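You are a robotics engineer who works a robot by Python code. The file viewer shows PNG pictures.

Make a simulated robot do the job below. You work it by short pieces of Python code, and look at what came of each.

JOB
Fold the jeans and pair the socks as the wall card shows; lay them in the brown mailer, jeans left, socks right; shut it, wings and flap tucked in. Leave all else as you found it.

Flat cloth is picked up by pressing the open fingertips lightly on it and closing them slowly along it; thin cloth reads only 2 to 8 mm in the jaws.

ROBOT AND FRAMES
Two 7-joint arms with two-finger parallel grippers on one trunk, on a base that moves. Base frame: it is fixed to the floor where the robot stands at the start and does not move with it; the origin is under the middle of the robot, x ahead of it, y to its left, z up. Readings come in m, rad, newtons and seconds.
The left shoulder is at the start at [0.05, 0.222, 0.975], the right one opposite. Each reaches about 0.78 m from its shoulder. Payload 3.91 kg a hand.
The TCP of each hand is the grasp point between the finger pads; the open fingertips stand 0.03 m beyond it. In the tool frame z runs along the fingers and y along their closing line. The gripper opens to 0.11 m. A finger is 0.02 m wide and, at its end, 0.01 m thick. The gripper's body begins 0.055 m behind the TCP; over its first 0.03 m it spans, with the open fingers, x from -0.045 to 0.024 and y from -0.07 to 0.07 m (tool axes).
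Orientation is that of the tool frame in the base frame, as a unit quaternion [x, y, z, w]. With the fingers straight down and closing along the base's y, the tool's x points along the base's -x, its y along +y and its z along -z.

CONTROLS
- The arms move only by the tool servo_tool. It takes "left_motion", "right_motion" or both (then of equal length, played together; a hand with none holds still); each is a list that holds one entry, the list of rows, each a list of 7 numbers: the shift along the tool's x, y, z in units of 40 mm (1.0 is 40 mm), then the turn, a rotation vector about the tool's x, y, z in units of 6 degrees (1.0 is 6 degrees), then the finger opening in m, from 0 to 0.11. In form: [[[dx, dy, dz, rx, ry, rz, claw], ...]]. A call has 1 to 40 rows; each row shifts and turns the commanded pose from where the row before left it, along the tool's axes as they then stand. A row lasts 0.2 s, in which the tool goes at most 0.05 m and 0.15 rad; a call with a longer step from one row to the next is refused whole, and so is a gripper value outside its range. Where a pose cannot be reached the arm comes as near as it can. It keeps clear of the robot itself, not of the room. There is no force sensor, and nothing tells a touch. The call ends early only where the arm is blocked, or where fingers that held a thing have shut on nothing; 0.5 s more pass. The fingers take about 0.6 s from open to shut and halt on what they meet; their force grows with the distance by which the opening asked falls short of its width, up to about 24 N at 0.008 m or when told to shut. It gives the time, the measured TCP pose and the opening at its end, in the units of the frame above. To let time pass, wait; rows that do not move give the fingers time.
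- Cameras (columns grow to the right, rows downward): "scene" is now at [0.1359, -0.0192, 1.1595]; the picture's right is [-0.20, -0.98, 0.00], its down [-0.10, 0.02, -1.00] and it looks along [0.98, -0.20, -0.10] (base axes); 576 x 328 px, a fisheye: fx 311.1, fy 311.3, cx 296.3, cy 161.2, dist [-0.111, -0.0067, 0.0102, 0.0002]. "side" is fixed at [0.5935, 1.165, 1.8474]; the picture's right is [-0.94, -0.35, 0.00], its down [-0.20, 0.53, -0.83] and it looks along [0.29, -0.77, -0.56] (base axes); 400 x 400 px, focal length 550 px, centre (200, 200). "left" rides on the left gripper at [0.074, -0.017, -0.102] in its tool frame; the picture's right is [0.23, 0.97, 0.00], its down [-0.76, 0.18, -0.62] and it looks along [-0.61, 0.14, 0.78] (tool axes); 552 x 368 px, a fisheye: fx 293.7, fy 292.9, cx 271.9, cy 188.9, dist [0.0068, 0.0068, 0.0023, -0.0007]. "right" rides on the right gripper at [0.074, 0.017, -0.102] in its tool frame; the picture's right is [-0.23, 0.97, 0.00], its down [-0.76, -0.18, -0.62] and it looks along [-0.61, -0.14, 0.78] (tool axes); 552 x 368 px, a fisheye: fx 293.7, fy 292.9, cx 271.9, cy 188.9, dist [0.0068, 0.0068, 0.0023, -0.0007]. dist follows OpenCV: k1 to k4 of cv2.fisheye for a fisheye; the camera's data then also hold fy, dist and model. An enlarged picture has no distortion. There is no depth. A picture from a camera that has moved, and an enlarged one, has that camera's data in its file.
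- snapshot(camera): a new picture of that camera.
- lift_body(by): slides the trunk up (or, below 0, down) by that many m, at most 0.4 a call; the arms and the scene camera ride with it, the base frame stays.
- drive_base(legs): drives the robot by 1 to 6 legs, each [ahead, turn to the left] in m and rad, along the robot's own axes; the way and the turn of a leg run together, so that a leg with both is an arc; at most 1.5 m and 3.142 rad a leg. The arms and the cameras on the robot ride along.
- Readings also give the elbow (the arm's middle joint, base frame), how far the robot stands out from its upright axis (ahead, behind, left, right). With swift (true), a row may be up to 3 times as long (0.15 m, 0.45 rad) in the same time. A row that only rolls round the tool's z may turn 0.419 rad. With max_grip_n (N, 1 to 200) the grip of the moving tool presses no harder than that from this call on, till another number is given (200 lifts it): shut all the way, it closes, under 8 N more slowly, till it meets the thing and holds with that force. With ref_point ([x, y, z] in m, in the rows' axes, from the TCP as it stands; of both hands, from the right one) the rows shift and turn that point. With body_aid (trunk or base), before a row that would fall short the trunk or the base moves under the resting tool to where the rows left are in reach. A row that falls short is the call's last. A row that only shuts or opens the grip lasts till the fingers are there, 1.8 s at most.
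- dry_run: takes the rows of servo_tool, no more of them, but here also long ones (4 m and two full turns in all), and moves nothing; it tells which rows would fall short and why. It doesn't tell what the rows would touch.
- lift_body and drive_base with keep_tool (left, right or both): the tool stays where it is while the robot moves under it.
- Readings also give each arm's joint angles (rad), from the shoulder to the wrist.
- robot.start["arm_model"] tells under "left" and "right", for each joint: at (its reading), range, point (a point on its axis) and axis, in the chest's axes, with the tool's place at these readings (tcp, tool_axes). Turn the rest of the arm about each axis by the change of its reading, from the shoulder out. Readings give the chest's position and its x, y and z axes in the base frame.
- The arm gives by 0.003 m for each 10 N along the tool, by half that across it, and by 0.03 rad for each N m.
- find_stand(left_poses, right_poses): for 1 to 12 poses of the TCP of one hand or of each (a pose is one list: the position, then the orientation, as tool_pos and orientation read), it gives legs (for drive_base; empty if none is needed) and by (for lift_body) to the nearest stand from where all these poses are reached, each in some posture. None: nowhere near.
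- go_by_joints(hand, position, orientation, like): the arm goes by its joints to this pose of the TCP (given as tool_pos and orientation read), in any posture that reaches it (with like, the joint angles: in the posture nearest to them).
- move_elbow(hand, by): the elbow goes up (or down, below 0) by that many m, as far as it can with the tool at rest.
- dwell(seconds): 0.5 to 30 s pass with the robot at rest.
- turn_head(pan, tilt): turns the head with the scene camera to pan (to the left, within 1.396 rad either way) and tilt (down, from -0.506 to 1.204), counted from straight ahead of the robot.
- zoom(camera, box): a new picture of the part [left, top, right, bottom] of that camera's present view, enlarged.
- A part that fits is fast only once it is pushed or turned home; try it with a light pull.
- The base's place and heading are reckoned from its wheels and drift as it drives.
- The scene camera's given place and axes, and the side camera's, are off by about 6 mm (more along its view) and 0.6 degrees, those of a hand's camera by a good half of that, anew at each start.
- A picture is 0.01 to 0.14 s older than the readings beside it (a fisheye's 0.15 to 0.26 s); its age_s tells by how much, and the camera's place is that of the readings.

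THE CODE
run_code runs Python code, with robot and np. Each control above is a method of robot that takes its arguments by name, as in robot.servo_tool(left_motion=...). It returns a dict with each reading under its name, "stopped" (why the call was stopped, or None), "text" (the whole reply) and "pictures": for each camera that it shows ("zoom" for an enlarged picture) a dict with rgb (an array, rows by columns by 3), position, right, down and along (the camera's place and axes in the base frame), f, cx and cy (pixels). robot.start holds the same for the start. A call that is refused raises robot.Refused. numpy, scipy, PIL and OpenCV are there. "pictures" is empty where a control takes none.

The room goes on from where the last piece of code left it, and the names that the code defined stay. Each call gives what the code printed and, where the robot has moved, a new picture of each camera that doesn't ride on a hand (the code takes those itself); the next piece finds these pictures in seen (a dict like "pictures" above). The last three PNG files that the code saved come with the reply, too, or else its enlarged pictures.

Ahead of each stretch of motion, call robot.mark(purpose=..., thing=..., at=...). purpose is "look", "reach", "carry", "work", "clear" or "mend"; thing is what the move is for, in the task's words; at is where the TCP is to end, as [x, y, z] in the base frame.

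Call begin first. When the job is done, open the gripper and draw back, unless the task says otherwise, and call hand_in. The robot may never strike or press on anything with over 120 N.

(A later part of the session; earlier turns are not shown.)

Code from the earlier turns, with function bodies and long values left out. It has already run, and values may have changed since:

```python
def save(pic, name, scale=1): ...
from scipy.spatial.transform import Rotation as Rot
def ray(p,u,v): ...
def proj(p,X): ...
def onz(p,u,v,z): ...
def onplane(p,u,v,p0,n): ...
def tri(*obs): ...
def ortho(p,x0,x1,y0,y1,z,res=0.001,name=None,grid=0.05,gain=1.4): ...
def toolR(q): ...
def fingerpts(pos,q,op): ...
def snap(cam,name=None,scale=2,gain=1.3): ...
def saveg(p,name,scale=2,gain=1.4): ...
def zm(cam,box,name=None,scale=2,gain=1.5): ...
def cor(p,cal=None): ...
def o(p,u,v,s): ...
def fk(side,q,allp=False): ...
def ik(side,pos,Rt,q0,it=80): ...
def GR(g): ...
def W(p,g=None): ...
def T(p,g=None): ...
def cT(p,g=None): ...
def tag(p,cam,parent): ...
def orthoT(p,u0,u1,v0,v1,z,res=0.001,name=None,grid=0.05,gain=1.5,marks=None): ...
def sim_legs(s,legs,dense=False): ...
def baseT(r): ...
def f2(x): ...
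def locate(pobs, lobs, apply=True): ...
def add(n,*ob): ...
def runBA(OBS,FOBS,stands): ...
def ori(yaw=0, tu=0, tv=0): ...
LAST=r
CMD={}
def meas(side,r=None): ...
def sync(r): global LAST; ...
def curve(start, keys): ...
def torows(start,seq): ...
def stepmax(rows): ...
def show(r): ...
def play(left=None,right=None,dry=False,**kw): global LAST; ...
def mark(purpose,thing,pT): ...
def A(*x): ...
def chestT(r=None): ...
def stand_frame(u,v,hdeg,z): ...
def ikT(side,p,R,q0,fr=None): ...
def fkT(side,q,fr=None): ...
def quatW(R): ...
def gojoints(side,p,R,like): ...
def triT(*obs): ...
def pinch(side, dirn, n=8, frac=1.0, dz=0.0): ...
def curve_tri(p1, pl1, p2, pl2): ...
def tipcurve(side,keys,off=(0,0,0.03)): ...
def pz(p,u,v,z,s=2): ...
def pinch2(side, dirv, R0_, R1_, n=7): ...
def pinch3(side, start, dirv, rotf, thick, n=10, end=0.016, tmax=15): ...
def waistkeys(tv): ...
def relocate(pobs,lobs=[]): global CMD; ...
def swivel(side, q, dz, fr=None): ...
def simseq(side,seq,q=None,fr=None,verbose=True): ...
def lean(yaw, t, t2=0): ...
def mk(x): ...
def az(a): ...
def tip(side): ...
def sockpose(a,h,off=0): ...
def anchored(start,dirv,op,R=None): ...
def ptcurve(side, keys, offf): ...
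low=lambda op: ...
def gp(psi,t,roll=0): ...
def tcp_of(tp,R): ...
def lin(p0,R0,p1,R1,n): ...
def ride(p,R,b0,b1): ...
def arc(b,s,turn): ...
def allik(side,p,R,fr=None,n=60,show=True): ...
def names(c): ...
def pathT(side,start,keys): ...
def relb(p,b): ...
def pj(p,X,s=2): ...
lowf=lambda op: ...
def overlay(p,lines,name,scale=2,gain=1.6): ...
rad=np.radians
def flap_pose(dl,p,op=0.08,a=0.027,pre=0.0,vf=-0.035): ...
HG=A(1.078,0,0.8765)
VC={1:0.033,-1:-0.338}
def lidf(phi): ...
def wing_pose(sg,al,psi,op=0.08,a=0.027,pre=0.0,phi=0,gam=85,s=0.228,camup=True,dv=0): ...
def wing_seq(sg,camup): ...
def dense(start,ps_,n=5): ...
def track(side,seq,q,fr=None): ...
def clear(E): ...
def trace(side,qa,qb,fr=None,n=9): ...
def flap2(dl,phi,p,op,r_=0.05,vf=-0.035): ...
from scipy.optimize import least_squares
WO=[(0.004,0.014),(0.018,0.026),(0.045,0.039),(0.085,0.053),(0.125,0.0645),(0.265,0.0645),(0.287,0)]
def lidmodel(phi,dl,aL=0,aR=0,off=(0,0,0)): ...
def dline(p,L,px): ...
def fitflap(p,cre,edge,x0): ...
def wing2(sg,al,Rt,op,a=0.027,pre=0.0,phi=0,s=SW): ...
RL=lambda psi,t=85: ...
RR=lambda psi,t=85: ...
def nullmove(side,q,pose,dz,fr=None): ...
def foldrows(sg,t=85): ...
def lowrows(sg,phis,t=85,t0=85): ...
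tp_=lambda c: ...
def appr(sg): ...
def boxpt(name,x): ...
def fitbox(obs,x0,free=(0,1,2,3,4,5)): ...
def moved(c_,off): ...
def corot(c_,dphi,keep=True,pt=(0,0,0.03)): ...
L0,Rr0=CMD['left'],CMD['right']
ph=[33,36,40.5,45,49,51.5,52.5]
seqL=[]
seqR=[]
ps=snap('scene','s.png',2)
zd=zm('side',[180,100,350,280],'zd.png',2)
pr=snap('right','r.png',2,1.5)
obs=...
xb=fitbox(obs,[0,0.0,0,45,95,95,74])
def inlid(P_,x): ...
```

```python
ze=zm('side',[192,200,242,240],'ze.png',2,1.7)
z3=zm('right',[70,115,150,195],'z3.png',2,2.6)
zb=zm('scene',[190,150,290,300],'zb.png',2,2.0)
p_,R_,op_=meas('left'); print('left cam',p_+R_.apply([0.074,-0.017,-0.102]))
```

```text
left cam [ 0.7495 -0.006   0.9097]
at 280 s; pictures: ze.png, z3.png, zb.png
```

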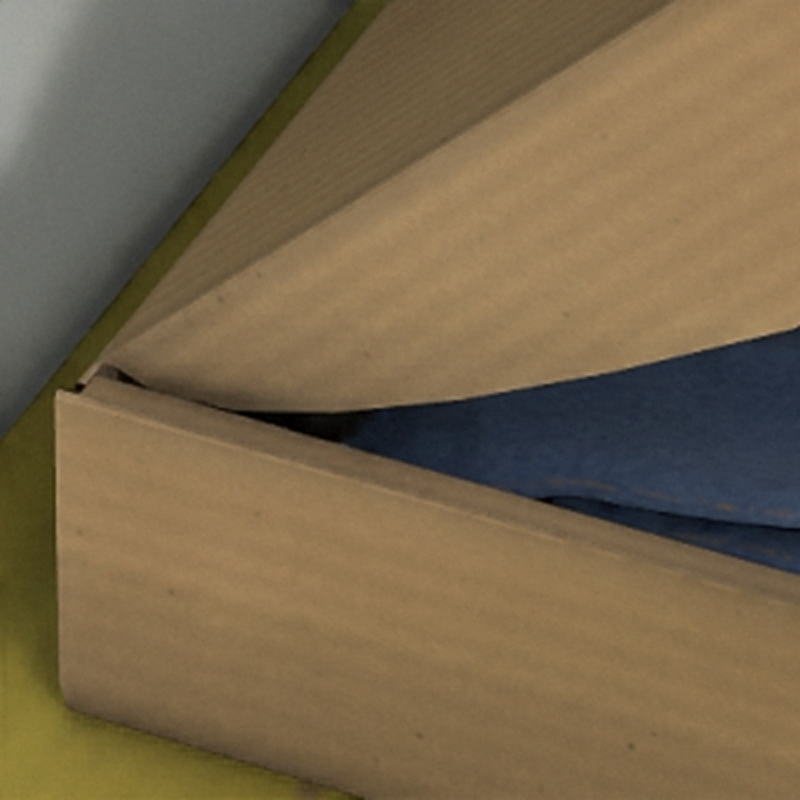

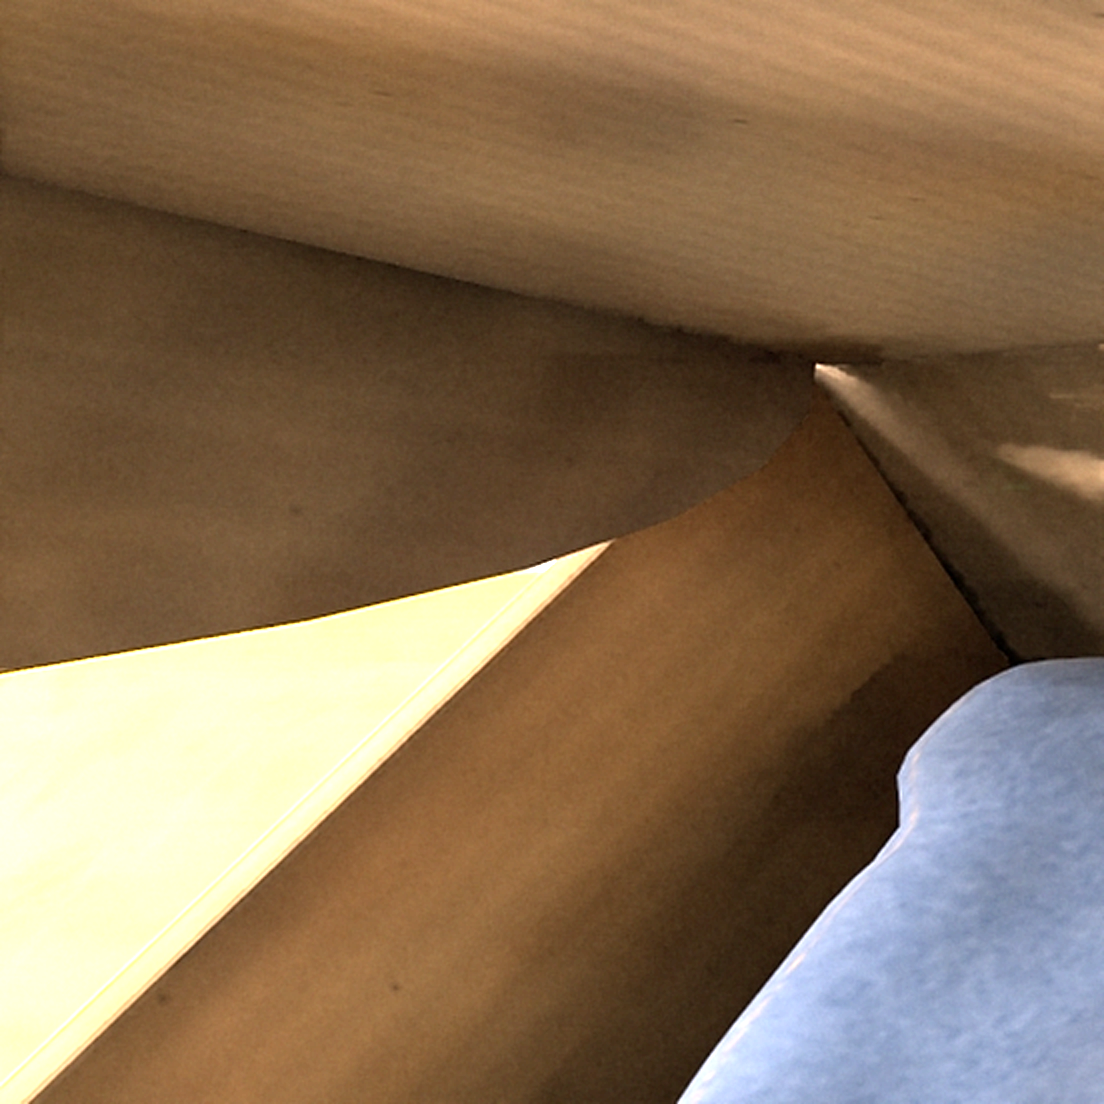

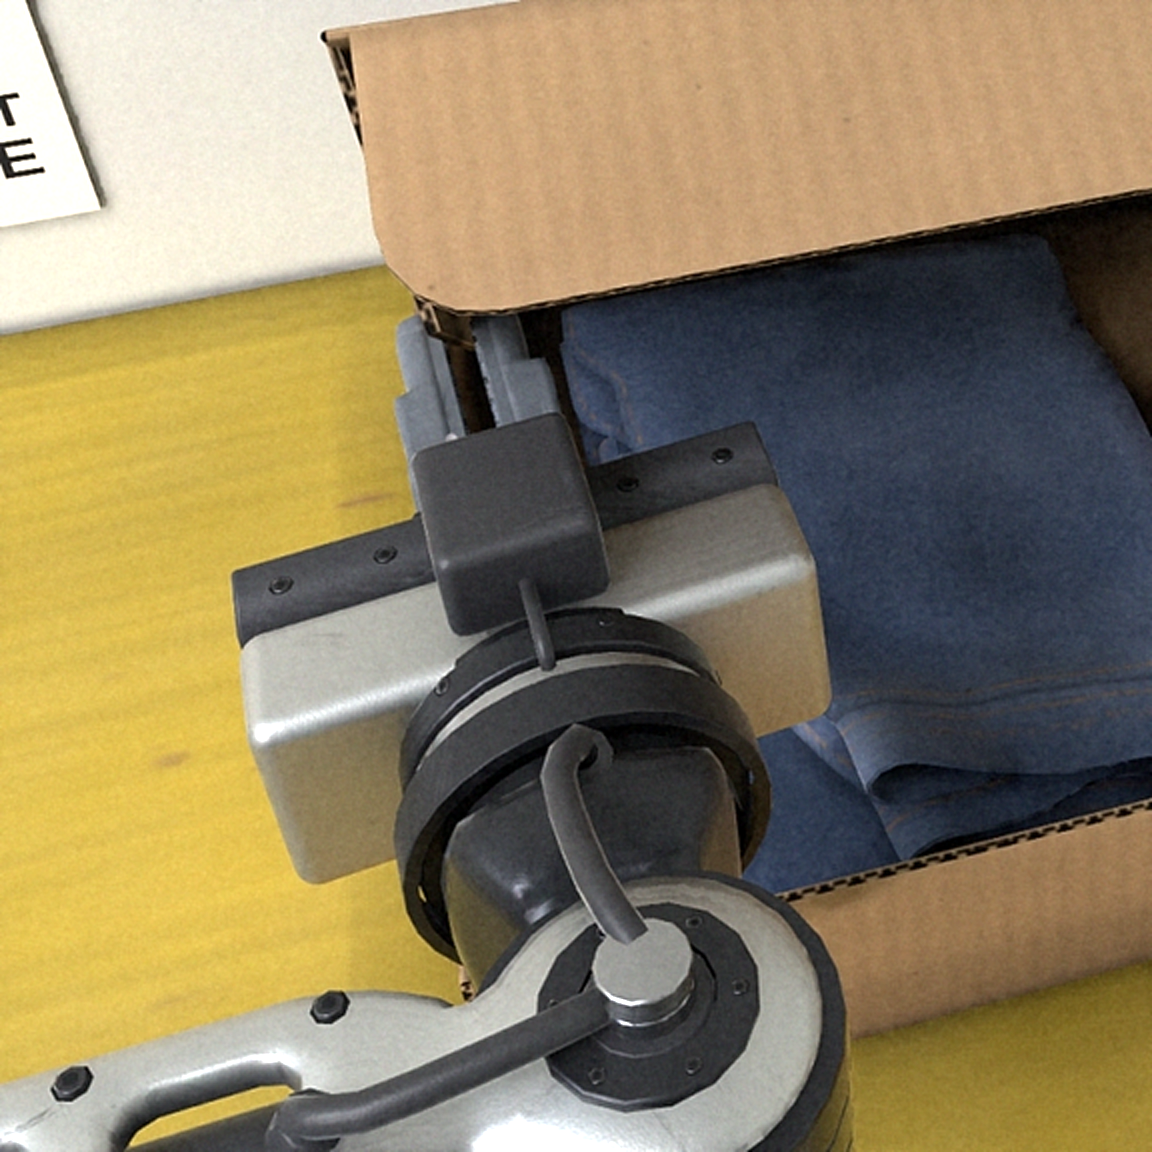

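```python
HG2=HG+A(xb[0],0,0)
def corot2(c_,dphi,pt,dR=None):
    Ry=Rot.from_euler('y',-dphi,degrees=True); P2=Ry.apply(c_[0]+c_[1].apply(pt)-HG2)+HG2
    R_=c_[1] if dR is None else dR
    return P2,R_
L1,R1=CMD['left'],CMD['right']; ptL=A(-0.005,0,0.024)
seqL=[(L1[0]+A(0,0.0015,0),L1[1],0.001)]*3; seqR=[R1]*3
for f_,k in [(1,0.1),(3,0.3),(5.5,0.55),(8,0.8),(9.7,0.95),(10.3,1)]:
    P2,R_=corot2(L1,f_,ptL); seqL.append((P2-R_.apply(ptL)+A(0,0.0015,0),R_,0.001))
    op_=0.06-0.035*k; P2,_=corot2(R1,f_,A(0,0.03,0.03)); es,en=lidf(45+f_); R_=RR(15-6*k)
    seqR.append((P2-k*0.011*en+k*0.006*es+A(0,-0.002*k,0)-R_.apply([0,op_/2,0.03]),R_,op_))
for side,sq in(('left',seqL),('right',seqR)):
    Q,E,er,Wr=track(side,sq,np.array(LAST[side+'_joint angles'])); print(side,np.round(clear(E),3),er.max(),Q[-1].round(2))
x55=xb.copy(); x55[3]=55
for c_ in (seqL[-1],seqR[-1]): print([inlid(c_[0]+c_[1].apply([x_,y_,0.03]),x55).round(4) for x_ in(-0.01,0.01) for y_ in (c_[2]/2,-c_[2]/2)])
K_=lidmodel(55,74,off=xb[:3])['edge'][0]
print('flap tip in L',seqL[-1][1].inv().apply(A(K_[0],0.0,K_[2])-seqL[-1][0]).round(3),'in R',seqR[-1][1].inv().apply(A(K_[0],-0.31,K_[2])-seqR[-1][0]).round(3))
print('cam L',seqL[-1][0]+seqL[-1][1].apply([0.074,-0.017,-0.102]))
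play(seqL,seqR,dry=True)
```

```text
left [0.733 0.126] 0.00014318129484900725 [ 0.81  0.23 -1.61  1.68 -0.67 -1.61  1.68]
right [0.063 0.144] 0.00019360203727126024 [-0.28  0.51  0.18  1.95 -2.12  0.26 -0.48]
[array([0.2031, 0.057 , 0.0259]), array([0.203 , 0.0569, 0.025 ]), array([0.1931, 0.0743, 0.0258]), array([0.193 , 0.0743, 0.0248])]
[array([ 0.2074,  0.0617, -0.3336]), array([ 0.2107,  0.064 , -0.309 ]), array([ 0.2174,  0.0444, -0.3334]), array([ 0.2207,  0.0467, -0.3087])]
flap tip in L [-0.059 -0.018 -0.07 ] in R [ 0.041 -0.022 -0.056]
cam L [ 0.7329 -0.0036  0.8741]
{'left_motion': (np.float64(0.0094), np.float64(0.0)), 'right_motion': (np.float64(0.0072), np.float64(0.026))}
every row is in reach
at 280 s; pictures: scene, side
```

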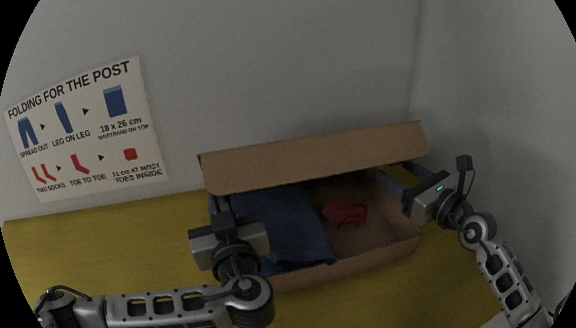

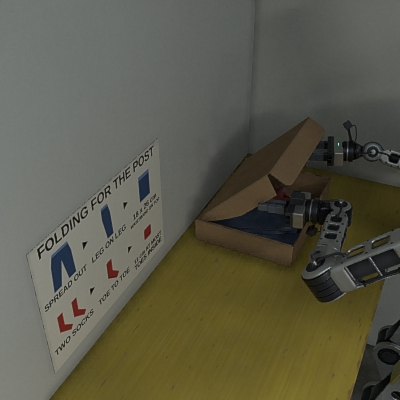

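```python
seqL=[(L1[0]+A(0,0.0015,0),L1[1],0.001)]*3; seqR=[R1]*3
ptR=A(0.008,0.03,0.029); ptL=A(-0.008,0,0.026)
for f_ in (1,3,5.5,8,9.7,10.3):
    P2,R_=corot2(L1,f_,ptL); seqL.append((P2-R_.apply(ptL)+A(0,0.0015,0),R_,0.001))
    P2,R_=corot2(R1,f_,ptR); seqR.append((P2-R_.apply(ptR),R_,0.06))
La,Ra=seqL[-1],seqR[-1]
PL=La[0]+La[1].apply(ptL); PR=Ra[0]+Ra[1].apply(ptR)
for k in (0.25,0.65,1.0):
    R_=RL(-6+7*k); seqL.append((PL+A(0,0.0105*k,0)-R_.apply(ptL),R_,0.001))
    R_=RR(15-7*k); op_=0.06-0.02*k; seqR.append((PR+A(0,-0.017*k,0)-R_.apply([0.008,op_/2,0.029]),R_,op_))
r=play(seqL,seqR)
zd=zm('side',[180,100,350,280],'zd.png',2); pr=snap('right','r.png',2,1.6); ps=snap('scene','s.png',2)
```

```text
t 282.5 stopped: None chest z 1.2036
left pos [0.8387 0.0369 0.9402] err mm [ 0.8 -1.4  0.9] rot err [-0.  -0.3  0.1] open 0.0022 q [0.841, 0.34, -1.646, 1.773, -0.677, -1.487, 1.712] elbow [0.618 0.322 1.011]
right pos [ 0.8282 -0.3306  0.946 ] err mm [ 0.4 -0.   1.2] rot err [ 0.2  0.4 -0.1] open 0.0403 q [-0.291, 0.501, 0.192, 1.925, -2.053, 0.236, -0.55] elbow [ 0.353 -0.35   0.95 ]
at 283 s; pictures: scene, side, zd.png, r.png, s.png
```

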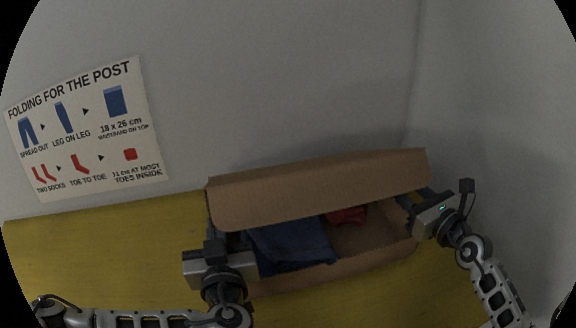

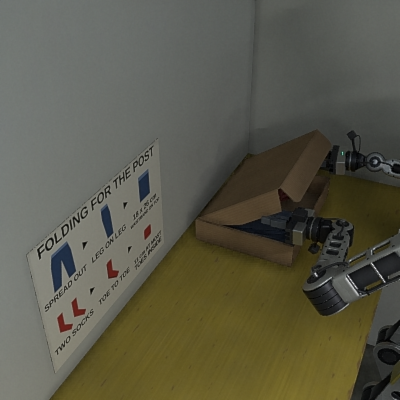

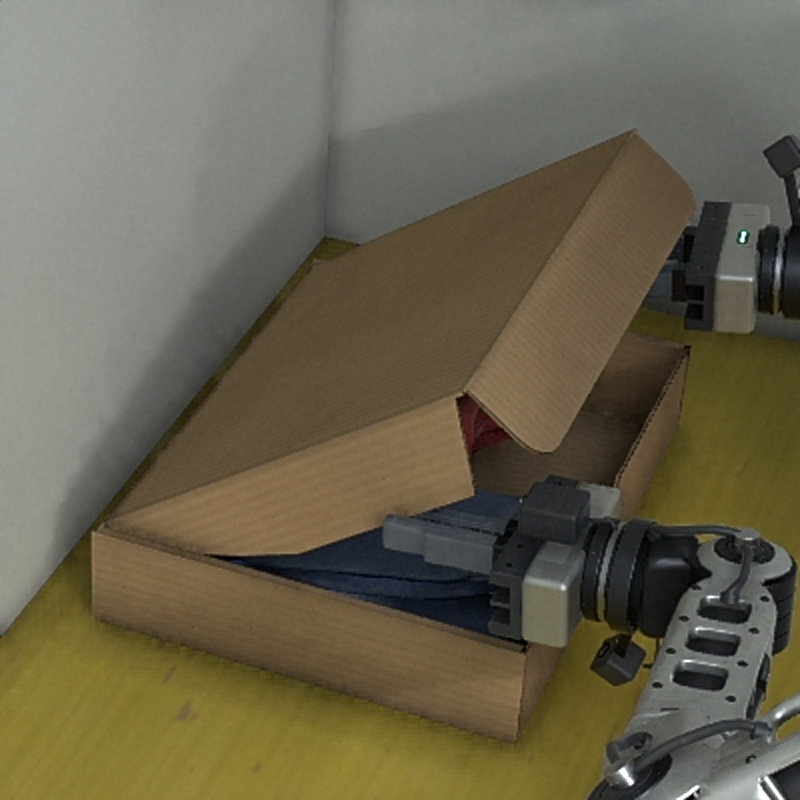

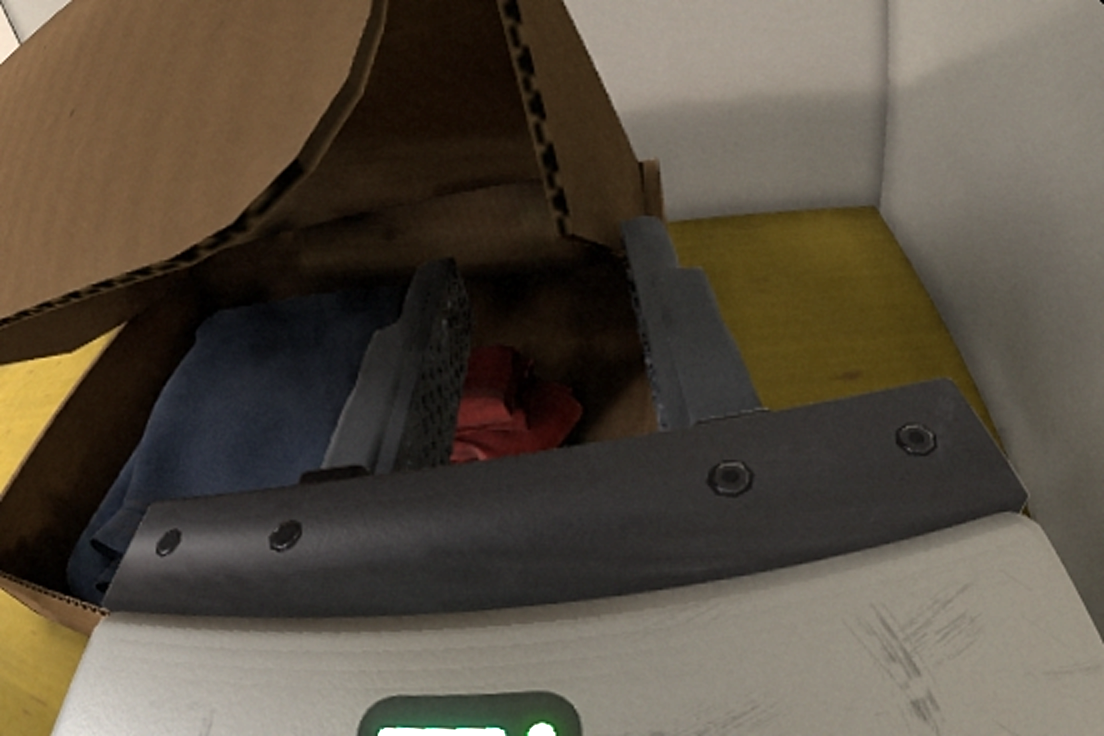

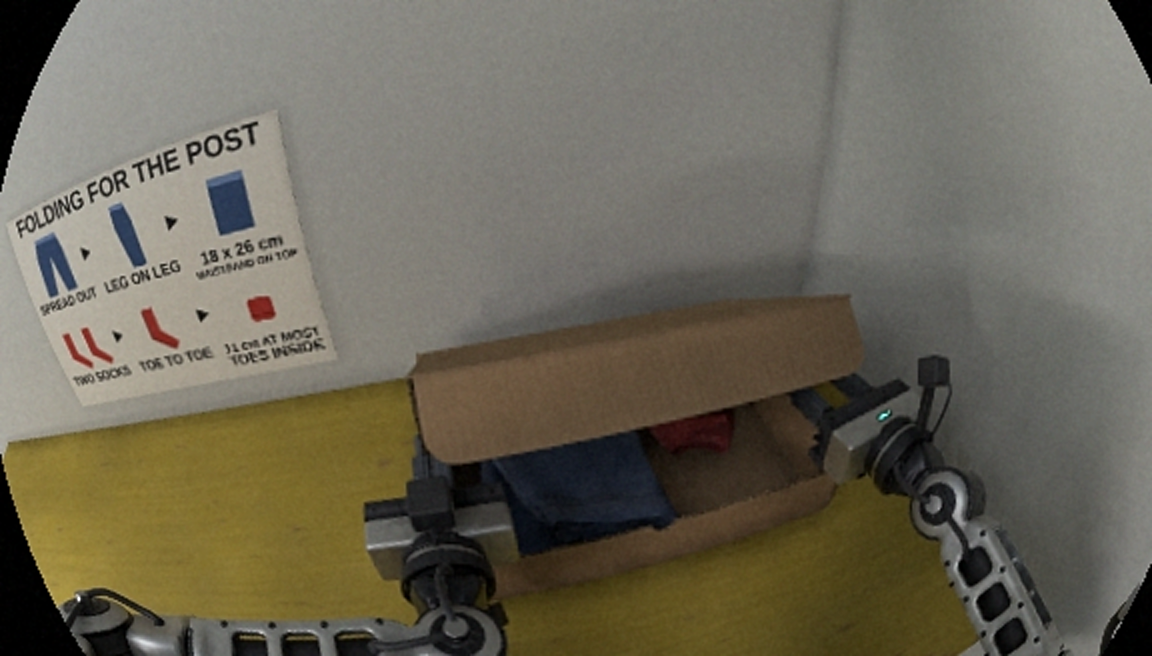

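```python
obs=[(zd,'FLtop',526,651),(zd,'FLbot',516,743),(zd,'BLtop',93,531),(zd,'FRtop',690,348),(zd,'Lcr',462,394),(zd,'Rcr',634,129),(zd,'Lw',472,496),(pr,'Rw',565,234),(ps,'Lcr',412,376),(ps,'Rcr',850,296)]
xb=fitbox(obs,[0,0.0,0,55,87,87,74])
for side in('left','right'):
    p_,R_,op_=meas(side); print(side,[inlid(p_+R_.apply([x_,y_,0.03]),xb).round(4) for x_ in(-0.01,0.01) for y_ in (op_/2,-op_/2)])
print(boxpt('Rw',xb), meas('right')[1].inv().apply(boxpt('Rw',xb)-meas('right')[0]))
def fitdl(p,pts,x):
    f_=lambda y:[dline(p,lidmodel(x[3],y[0],off=x[:3])['edge'],c) for c in pts]
    s=least_squares(f_,[74.]); return s.x,s.fun
print(fitdl(ps,[(470,461),(830,378)],xb),fitdl(zd,[(570,425),(690,222)],xb))
z3=zm('right',[230,50,350,170],'z3.png',2,2.2)
```

```text
[-0.0108  0.0002 -0.1418 54.3457 85.6285 85.3602 74.    ] res mm [-0.5  2.2  0.3 -1.7  0.6  0.9  0.3 -3.1 -0.8 -1.2 -1.   0.3 -0.1 -0.
  0.4  2.  -2.5  0.3  1.5 -0.2]
left [array([0.2026, 0.0577, 0.0372]), array([0.2026, 0.0577, 0.035 ]), array([0.1923, 0.0748, 0.0372]), array([0.1923, 0.0749, 0.035 ])]
right [array([ 0.2012,  0.0746, -0.3469]), array([ 0.206 ,  0.0778, -0.307 ]), array([ 0.2113,  0.0574, -0.3467]), array([ 0.2161,  0.0605, -0.3068])]
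[ 0.8139 -0.3437  0.9787] [ 0.0311  0.0109 -0.019 ]
(array([73.9727]), array([-1.1995,  1.4139])) (array([54.436]), array([ 0.8036, -1.7148]))
at 283 s; pictures: z3.png
```

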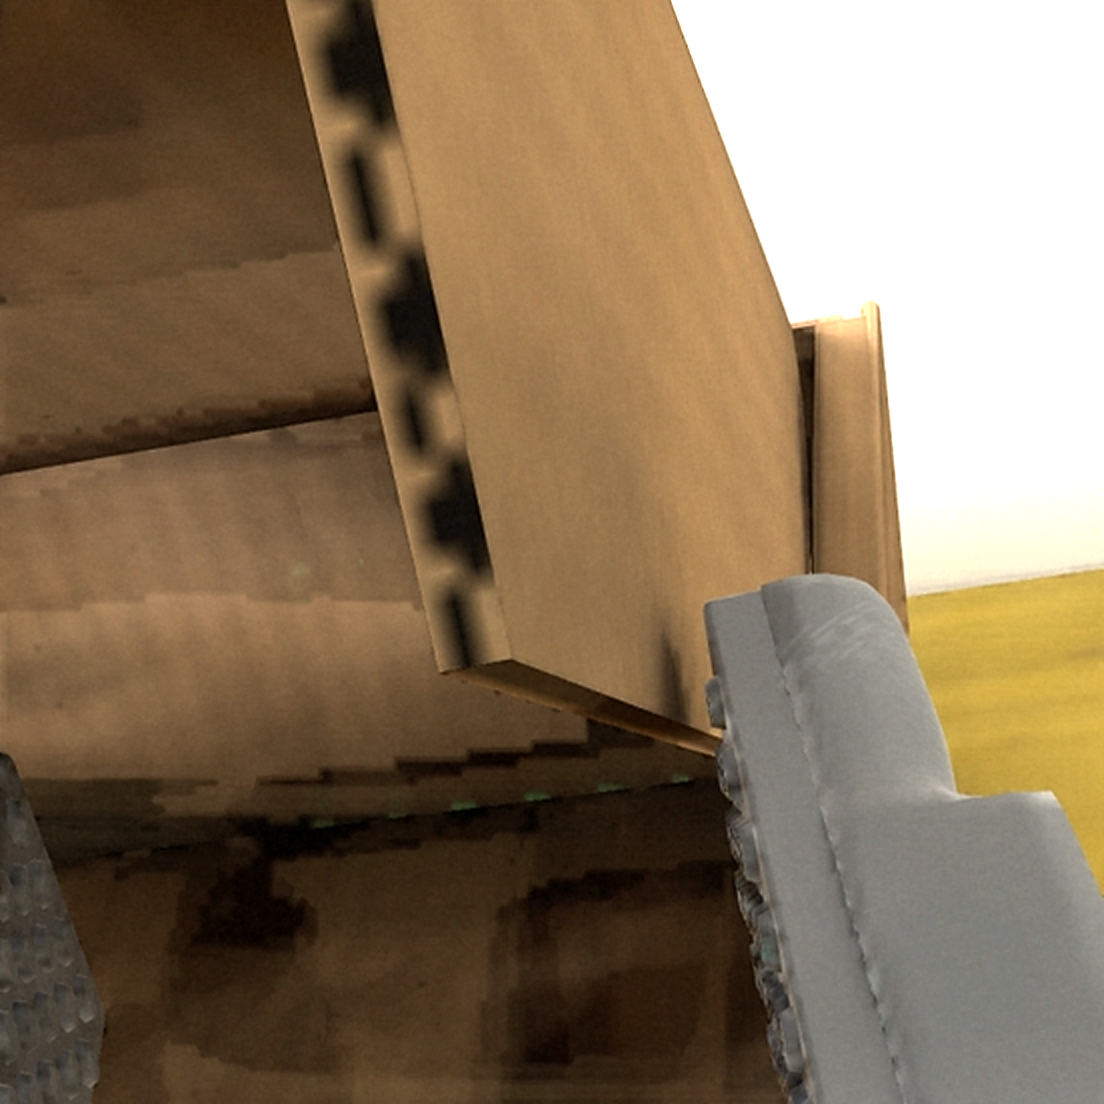

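```python
def boxpts(x0,x1,y0,y1,z0,z1,st=0.007):
    g=np.stack(np.meshgrid(*[np.linspace(a_,b_,max(2,int((b_-a_)/st)+1)) for a_,b_ in((x0,x1),(y0,y1),(z0,z1))]),-1).reshape(-1,3)
    m=(np.isclose(g[:,0],x0)|np.isclose(g[:,0],x1)|np.isclose(g[:,1],y0)|np.isclose(g[:,1],y1)|np.isclose(g[:,2],z0)|np.isclose(g[:,2],z1)); return g[m]
def hand(side,op):
    cy=-0.017 if side=='left' else 0.017
    return {'fing':np.r_[boxpts(-.01,.01,op/2,op/2+.01,0.005,.03,.005),boxpts(-.01,.01,-op/2-.01,-op/2,0.005,.03,.005),boxpts(-.011,.011,op/2,op/2+.016,-.055,.005),boxpts(-.011,.011,-op/2-.016,-op/2,-.055,.005)],
            'body':np.r_[boxpts(-.024,.024,-.07,.07,-.11,-.055),boxpts(-.046,-.024,-.025,.025,-.115,-.07),boxpts(-.04,.04,-.04,.04,-.23,-.11,.012)],
            'cam':boxpts(.056,.098,cy-.02,cy+.02,-.128,-.084)}
from scipy.spatial import cKDTree
def boxcloud(x):
    du,dv,th,phi,aL,aR,dl=x; es,en=lidf(phi); P=[]
    vs=np.arange(-0.339,0.0345,0.004); t_=rad(dl+phi); d_=A(-np.sin(t_),0,np.cos(t_))
    for s in np.arange(0,0.295,0.004): P+=[HG+s*es+A(0,v,0) for v in vs]
    for r_ in np.arange(0,0.0665,0.003): P+=[HG+0.2935*es+r_*d_+A(0,v,0) for v in vs[1:-1]]
    for sg,al in((1,aL),(-1,aR)):
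        w=np.cos(rad(al))*A(0,sg,0)+np.sin(rad(al))*en
        for s in np.arange(0.004,0.288,0.003):
            dm=np.interp(s,[a_ for a_,_ in WO],[b_ for _,b_ in WO]); P+=[HG+s*es+A(0,VC[sg]+0.001*sg,0)+d*w for d in np.linspace(0,dm,20)]
    P+=list(boxpts(.7795,.7825,-.3545,.046,.80,.876,.003))+list(boxpts(.7795,1.079,.036,.046,.80,.876,.004))+list(boxpts(.7795,1.079,-.3545,-.3445,.80,.876,.004))
    c=A(0.93,-0.155,0); return cKDTree(Rot.from_euler('z',th,degrees=True).apply(np.array(P)-c)+c+A(du,dv,0))
def gaps(side,seq,tree):
    out=[]
    for c_ in seq:
        h=hand(side,c_[2]); out.append([tree.query(c_[0]+c_[1].apply(h[k]))[0].min() for k in h]+[min((c_[0]+c_[1].apply(h[k]))[:,2].min() for k in h)-0.80])
    return (np.array(out)*1000).round().astype(int)
tree=boxcloud(xb)
def fromlid(s,Y,v,x):
    es,en=lidf(x[3]); c=A(0.93,-0.155,0); return Rot.from_euler('z',x[2],degrees=True).apply(HG+s*es+Y*en+A(0,v,0)-c)+c+A(x[0],x[1],0)
# right: pinch its wing
es,en=lidf(xb[3]); no=np.sin(rad(xb[5]))*A(0,-1,0)-np.cos(rad(xb[5]))*en
z_=RR(5).apply([0,0,1]); z_-=(z_@no)*no; z_/=np.linalg.norm(z_); Rp=Rot.from_matrix(np.c_[np.cross(no,z_),no,z_])
print('turn',np.degrees((CMD['right'][1].inv()*Rp).as_rotvec()).round(1))
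Pp=fromlid(0.214,0.050,-0.339-0.050*np.cos(rad(xb[5])),xb)
rv=(CMD['right'][1].inv()*Rp).as_rotvec(); Po=CMD['right'][0]+CMD['right'][1].apply([0,0.02,0.03])
seqR=[]
for k,op_,g_ in [(0.3,0.032,0.0035),(0.7,0.022,0.004),(1,0.012,0.004),(1,0.001,0.0005),(1,0.001,0.0005)]:
    R_=CMD['right'][1]*Rot.from_rotvec(rv*k); seqR.append((Po+(Pp+g_*no-Po)*k-R_.apply([0,op_/2,0.03]),R_,op_))
print(gaps('right',seqR,tree).T); Q,E,er,Wr=track('right',seqR,np.array(LAST['right_joint angles'])); print(np.round(clear(E),3),er.max(),Q[-1].round(2))
# left: round to the top
Rt=RL(8,28); edge=A(0.01,0,0.03)
def toppose(phi,x,gap=0.0,v=-0.04,s=0.265,op=0.0):
    x=x.copy(); x[3]=phi; return (fromlid(s,-0.0015-gap,v,x)-Rt.apply(edge),Rt,op)
end=toppose(xb[3],xb,0.001)
tl=tip('left')
seqL=tipcurve('left',[(1,tl,CMD['left'][1],0.014),(3,tl+A(-0.03,0.003,-0.002),RL(2,84),0.014),(6,A(0.812,0.066,0.975),RL(4,70),0.008),(10,A(0.815,0.062,1.065),RL(6,46),0.0),(13,A(0.84,0.0,1.075),RL(8,32),0.0),(17,tp_(end),Rt,0.0)])
print(gaps('left',seqL,tree).T); Q,E,er,Wr=track('left',seqL,np.array(LAST['left_joint angles'])); print(np.round(clear(E),3),er.max(),Q[-1].round(2),max((seqL[i][1].inv()*seqL[i+1][1]).magnitude() for i in range(len(seqL)-1)))
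```

```text
turn [-5.6 -0.  -3.3]
[[  3   4   4   1   1]
 [ 28  21  15  16  16]
 [ 27  27  29  30  30]
 [110 116 122 122 122]]
[0.107 0.124] 4.341618698531484e-05 [-0.23  0.34  0.29  1.97 -2.27  0.36 -0.52]
[[  6   7  15  15  10  13  17  22  25  31  25  21  22  19  12   5   3]
 [ 16  24  38  43  40  44  52  68  91 106 108 105 100  92  77  63  57]
 [ 21  33  52  68  89 105  96  99 116 130 136 136 133 125 112  99  93]
 [ 49  49  49  62  90 122 159 203 243 258 264 268 270 264 251 239 233]]
[0.672 0.131] 0.0001021729603638043 [ 1.23  0.01 -1.08  1.56  0.71 -1.82  1.07] 0.110160627078919
at 283 s; pictures: none, as the robot has not moved
```

```python
import inspect, time
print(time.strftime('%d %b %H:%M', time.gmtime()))
print(len(seqR), len(seqL), xb)
for s in ('left','right'):
    print(s, np.round(CMD[s][0],4), CMD[s][2], np.round(tp_(CMD[s]),4))
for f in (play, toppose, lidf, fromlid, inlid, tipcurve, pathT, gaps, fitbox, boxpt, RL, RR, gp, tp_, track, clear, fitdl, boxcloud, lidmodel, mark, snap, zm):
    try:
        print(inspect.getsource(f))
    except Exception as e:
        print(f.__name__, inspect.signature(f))
p=zm('side',[180,100,350,280],'s0',2,1.0)
```

```text
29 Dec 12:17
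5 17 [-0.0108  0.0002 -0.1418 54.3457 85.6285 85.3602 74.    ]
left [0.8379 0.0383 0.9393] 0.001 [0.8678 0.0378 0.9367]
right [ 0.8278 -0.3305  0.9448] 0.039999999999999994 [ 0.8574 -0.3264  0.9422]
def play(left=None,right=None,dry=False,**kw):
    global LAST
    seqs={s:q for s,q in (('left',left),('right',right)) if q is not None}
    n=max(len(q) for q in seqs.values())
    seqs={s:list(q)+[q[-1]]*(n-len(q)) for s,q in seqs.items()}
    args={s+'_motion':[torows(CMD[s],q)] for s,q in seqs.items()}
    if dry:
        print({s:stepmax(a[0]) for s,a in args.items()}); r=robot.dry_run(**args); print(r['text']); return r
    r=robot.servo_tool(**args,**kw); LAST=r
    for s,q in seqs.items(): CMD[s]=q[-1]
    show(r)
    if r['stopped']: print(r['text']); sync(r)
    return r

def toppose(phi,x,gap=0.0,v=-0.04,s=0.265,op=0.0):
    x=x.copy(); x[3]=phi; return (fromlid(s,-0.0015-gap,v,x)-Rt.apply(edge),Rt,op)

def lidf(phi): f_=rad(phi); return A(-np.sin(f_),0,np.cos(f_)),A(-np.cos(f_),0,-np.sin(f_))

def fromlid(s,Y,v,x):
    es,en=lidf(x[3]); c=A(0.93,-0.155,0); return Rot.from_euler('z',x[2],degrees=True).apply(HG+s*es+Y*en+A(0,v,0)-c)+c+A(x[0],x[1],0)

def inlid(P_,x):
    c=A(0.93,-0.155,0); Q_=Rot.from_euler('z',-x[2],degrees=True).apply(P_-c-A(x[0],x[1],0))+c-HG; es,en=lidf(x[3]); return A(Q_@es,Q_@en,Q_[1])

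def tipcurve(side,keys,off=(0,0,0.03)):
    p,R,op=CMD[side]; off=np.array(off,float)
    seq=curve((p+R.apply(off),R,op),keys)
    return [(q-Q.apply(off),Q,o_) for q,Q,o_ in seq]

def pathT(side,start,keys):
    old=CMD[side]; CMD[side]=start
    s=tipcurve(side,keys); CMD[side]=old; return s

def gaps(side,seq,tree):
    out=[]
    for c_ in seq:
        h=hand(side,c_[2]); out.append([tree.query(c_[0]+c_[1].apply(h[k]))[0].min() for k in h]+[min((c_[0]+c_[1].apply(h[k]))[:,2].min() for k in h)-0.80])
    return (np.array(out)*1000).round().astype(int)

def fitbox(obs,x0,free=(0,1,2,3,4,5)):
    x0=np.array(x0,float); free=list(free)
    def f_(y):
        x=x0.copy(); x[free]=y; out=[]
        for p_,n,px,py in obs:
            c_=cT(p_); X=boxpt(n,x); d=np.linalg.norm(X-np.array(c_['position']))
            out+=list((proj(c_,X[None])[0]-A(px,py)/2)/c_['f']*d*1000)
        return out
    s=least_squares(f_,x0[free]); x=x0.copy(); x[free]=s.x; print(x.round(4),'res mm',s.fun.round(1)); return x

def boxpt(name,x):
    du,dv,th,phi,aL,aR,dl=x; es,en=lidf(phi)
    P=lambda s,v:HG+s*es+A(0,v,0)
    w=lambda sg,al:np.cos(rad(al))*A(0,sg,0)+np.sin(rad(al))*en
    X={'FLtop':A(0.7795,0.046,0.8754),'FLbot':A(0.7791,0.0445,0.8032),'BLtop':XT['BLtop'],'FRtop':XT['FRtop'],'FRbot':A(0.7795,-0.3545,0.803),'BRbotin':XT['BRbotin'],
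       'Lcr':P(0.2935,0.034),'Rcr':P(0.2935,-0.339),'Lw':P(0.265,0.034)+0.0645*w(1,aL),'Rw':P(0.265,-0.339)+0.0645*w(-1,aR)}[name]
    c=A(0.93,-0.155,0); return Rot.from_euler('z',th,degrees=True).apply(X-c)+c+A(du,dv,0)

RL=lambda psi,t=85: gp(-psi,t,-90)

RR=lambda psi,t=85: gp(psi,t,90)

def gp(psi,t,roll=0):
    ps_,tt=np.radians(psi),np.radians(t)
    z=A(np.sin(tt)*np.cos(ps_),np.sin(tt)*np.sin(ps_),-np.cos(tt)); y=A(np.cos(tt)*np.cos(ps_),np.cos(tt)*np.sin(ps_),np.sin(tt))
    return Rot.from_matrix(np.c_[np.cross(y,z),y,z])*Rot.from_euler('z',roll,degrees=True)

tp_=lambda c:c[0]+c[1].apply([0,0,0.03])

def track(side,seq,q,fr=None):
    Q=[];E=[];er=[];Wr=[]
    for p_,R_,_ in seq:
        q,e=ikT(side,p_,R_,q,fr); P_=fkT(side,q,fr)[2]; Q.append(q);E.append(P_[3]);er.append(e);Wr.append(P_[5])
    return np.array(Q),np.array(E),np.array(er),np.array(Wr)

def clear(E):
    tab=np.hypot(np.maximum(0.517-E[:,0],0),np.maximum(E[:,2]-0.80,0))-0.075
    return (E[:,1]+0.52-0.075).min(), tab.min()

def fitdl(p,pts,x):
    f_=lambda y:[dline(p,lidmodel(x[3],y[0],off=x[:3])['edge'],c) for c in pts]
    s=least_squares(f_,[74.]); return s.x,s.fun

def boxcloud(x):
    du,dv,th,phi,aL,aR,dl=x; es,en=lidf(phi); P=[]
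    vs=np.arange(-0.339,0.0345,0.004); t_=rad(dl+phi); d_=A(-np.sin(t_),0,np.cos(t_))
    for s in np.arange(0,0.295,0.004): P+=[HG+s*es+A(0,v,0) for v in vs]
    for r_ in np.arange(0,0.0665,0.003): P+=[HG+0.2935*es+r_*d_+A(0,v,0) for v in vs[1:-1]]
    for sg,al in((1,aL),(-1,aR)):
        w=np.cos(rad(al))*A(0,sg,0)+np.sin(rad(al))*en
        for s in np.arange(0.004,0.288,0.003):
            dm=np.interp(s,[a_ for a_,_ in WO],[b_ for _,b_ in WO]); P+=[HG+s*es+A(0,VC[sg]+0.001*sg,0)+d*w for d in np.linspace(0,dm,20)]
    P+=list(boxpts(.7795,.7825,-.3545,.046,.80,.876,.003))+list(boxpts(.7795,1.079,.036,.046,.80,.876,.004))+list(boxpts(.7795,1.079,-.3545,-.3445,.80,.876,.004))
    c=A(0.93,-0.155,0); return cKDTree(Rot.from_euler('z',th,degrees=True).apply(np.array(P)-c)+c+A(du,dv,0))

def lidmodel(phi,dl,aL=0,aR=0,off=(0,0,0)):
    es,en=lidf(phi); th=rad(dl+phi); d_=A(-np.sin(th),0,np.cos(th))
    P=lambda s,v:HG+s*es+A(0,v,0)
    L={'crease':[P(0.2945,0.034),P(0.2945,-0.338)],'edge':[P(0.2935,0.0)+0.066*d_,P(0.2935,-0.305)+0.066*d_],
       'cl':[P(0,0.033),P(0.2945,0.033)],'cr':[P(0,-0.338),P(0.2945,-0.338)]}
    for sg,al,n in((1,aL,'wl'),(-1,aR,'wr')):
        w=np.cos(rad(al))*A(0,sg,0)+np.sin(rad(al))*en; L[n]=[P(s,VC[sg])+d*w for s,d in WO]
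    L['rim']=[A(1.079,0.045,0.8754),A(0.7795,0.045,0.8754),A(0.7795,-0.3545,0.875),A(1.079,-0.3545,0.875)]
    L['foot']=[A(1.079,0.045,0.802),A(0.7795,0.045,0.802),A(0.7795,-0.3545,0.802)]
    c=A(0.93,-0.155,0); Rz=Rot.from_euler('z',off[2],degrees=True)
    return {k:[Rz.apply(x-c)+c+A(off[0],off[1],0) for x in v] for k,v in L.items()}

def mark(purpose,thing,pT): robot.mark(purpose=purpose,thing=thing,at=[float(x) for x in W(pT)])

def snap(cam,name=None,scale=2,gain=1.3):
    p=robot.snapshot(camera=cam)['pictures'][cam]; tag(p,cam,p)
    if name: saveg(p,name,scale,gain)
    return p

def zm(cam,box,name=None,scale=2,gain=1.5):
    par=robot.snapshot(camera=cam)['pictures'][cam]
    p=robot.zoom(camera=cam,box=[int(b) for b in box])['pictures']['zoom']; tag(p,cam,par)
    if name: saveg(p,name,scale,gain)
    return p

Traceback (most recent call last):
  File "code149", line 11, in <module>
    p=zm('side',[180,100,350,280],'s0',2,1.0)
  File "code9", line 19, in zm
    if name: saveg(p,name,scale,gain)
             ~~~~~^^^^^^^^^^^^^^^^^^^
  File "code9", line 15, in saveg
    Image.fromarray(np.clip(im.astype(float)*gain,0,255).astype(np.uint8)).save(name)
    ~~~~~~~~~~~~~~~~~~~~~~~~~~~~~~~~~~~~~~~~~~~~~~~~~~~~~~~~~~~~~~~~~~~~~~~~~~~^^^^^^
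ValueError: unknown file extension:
at 283 s; pictures: 516_zoom.png
```

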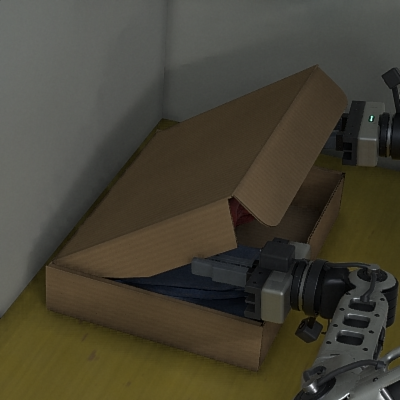

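```python
for c in seqR: print(np.round(c[0],4), np.round(tp_(c),4), round(c[2],4))
print()
for c in seqL: print(np.round(c[0],4), np.round(tp_(c),4), round(c[2],4))
tree=boxcloud(xb)
print(gaps('right',seqR,tree).T)
print(gaps('left',seqL,tree).T)
p=snap('right','r0.png',2,1.5)
p=snap('left','l0.png',2,1.5)
p=snap('scene','sc0.png',2,1.5)
```

```text
[ 0.8298 -0.3336  0.9501] [ 0.8595 -0.3303  0.9475] 0.032
[ 0.8321 -0.3377  0.9573] [ 0.8619 -0.3356  0.9548] 0.022
[ 0.8337 -0.3419  0.963 ] [ 0.8636 -0.3407  0.9605] 0.012
[ 0.8338 -0.3439  0.9631] [ 0.8637 -0.3427  0.9606] 0.001
[ 0.8338 -0.3439  0.9631] [ 0.8637 -0.3427  0.9606] 0.001

[0.8379 0.0383 0.9393] [0.8678 0.0378 0.9367] 0.014
[0.8257 0.0394 0.9384] [0.8556 0.0387 0.9357] 0.014
[0.808  0.0418 0.9378] [0.8378 0.0408 0.9347] 0.014
[0.7965 0.0498 0.946 ] [0.8261 0.0484 0.9414] 0.012
[0.7872 0.0617 0.9645] [0.8162 0.06   0.9572] 0.01
[0.7839 0.068  0.9853] [0.812 0.066 0.975] 0.008
[0.7853 0.0679 1.0104] [0.8122 0.0657 0.9974] 0.006
[0.7874 0.0672 1.0414] [0.8128 0.065  1.0255] 0.004
[0.7903 0.066  1.0695] [0.8137 0.0637 1.0509] 0.002
[0.7935 0.0643 1.0858] [0.815 0.062 1.065] 0.0
[0.8013 0.0504 1.0929] [0.8206 0.0481 1.0701] 0.0
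[0.8137 0.0241 1.0982] [0.8308 0.0218 1.0737] 0.0
[0.8243 0.0022 1.1004] [0.84  0.    1.075] 0.0
[ 0.8322 -0.0121  1.095 ] [ 0.8473 -0.0142  1.0692] 0.0
[ 0.8401 -0.0253  1.0825] [ 0.8545 -0.0274  1.0563] 0.0
[ 0.846  -0.0351  1.0699] [ 0.8601 -0.0371  1.0435] 0.0
[ 0.8484 -0.0389  1.0642] [ 0.8623 -0.0408  1.0377] 0.0
[[  3   4   4   1   1]
 [ 28  21  15  16  16]
 [ 27  27  29  30  30]
 [110 116 122 122 122]]
[[  6   7  15  15  10  13  17  22  25  31  25  21  22  19  12   5   3]
 [ 16  24  38  43  40  44  52  68  91 106 108 105 100  92  77  63  57]
 [ 21  33  52  68  89 105  96  99 116 130 136 136 133 125 112  99  93]
 [ 49  49  49  62  90 122 159 203 243 258 264 268 270 264 251 239 233]]
at 283 s; pictures: r0.png, l0.png, sc0.png
```

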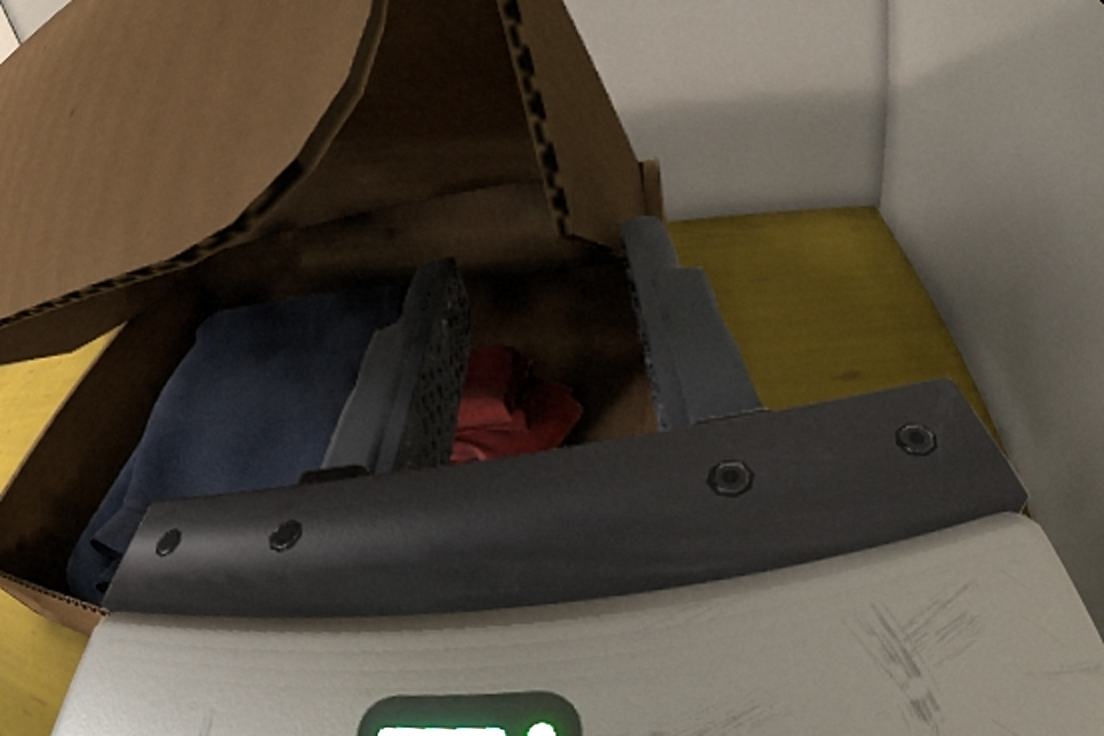

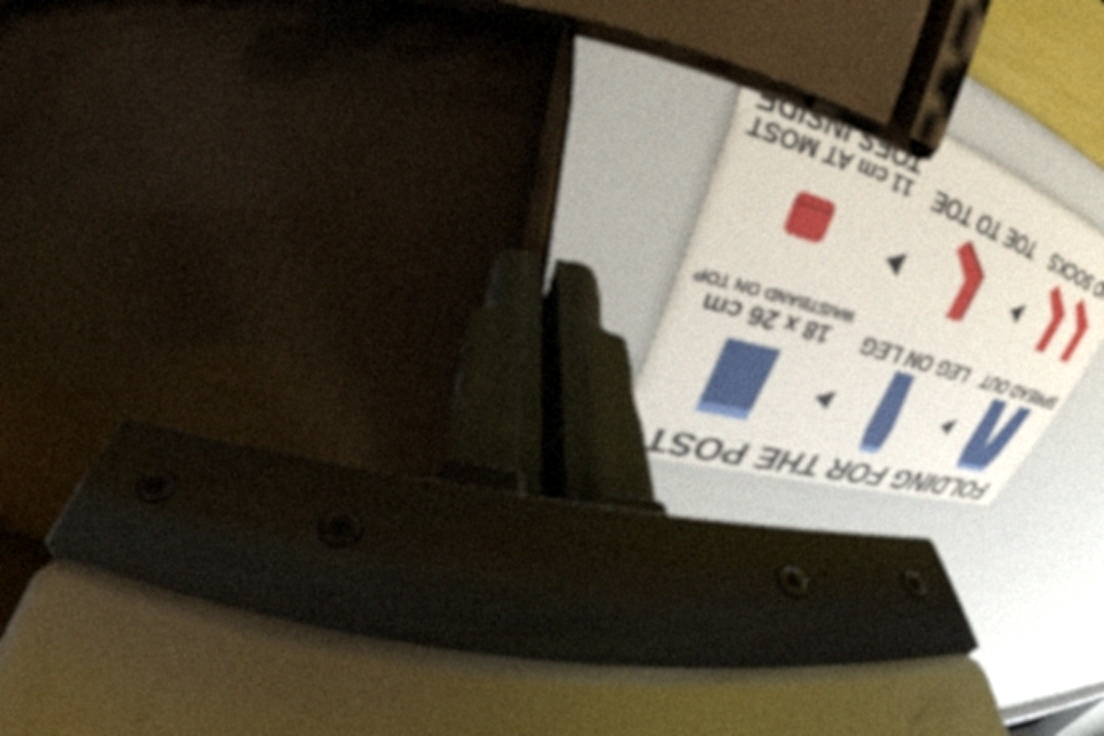

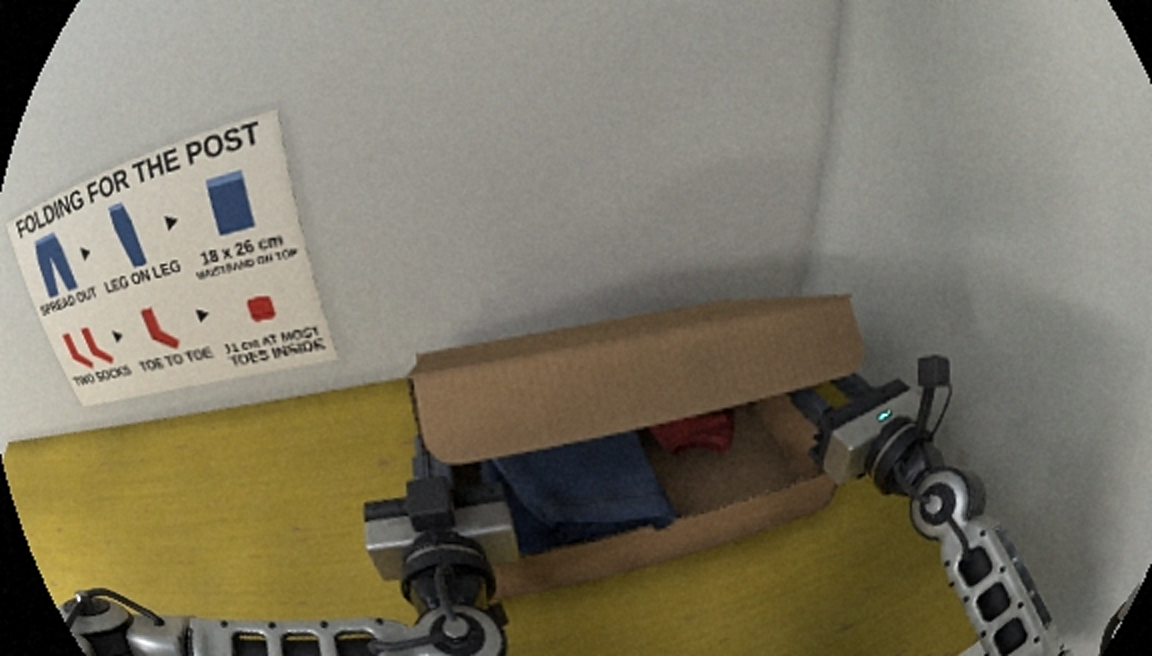

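```python
mark('reach','mailer wing',seqR[-1][0])
r=play(None,seqR)
p=snap('right','r0.png',2,1.5)
p=zm('side',[180,100,350,280],'s0.png',2,1.3)
```

```text
t 283.7 stopped: None chest z 1.2036
left pos [0.8389 0.0369 0.9405] err mm [ 1.  -1.4  1.2] rot err [-0.1 -0.3  0. ] open 0.0022 q [0.841, 0.34, -1.644, 1.775, -0.675, -1.485, 1.712] elbow [0.618 0.322 1.011]
right pos [ 0.8337 -0.3439  0.9638] err mm [-0.1  0.1  0.7] rot err [ 0.2  0.5 -0.3] open 0.0026 q [-0.223, 0.33, 0.3, 1.974, -2.295, 0.386, -0.508] elbow [ 0.365 -0.307  0.927]
at 284 s; pictures: scene, side, r0.png, s0.png
```

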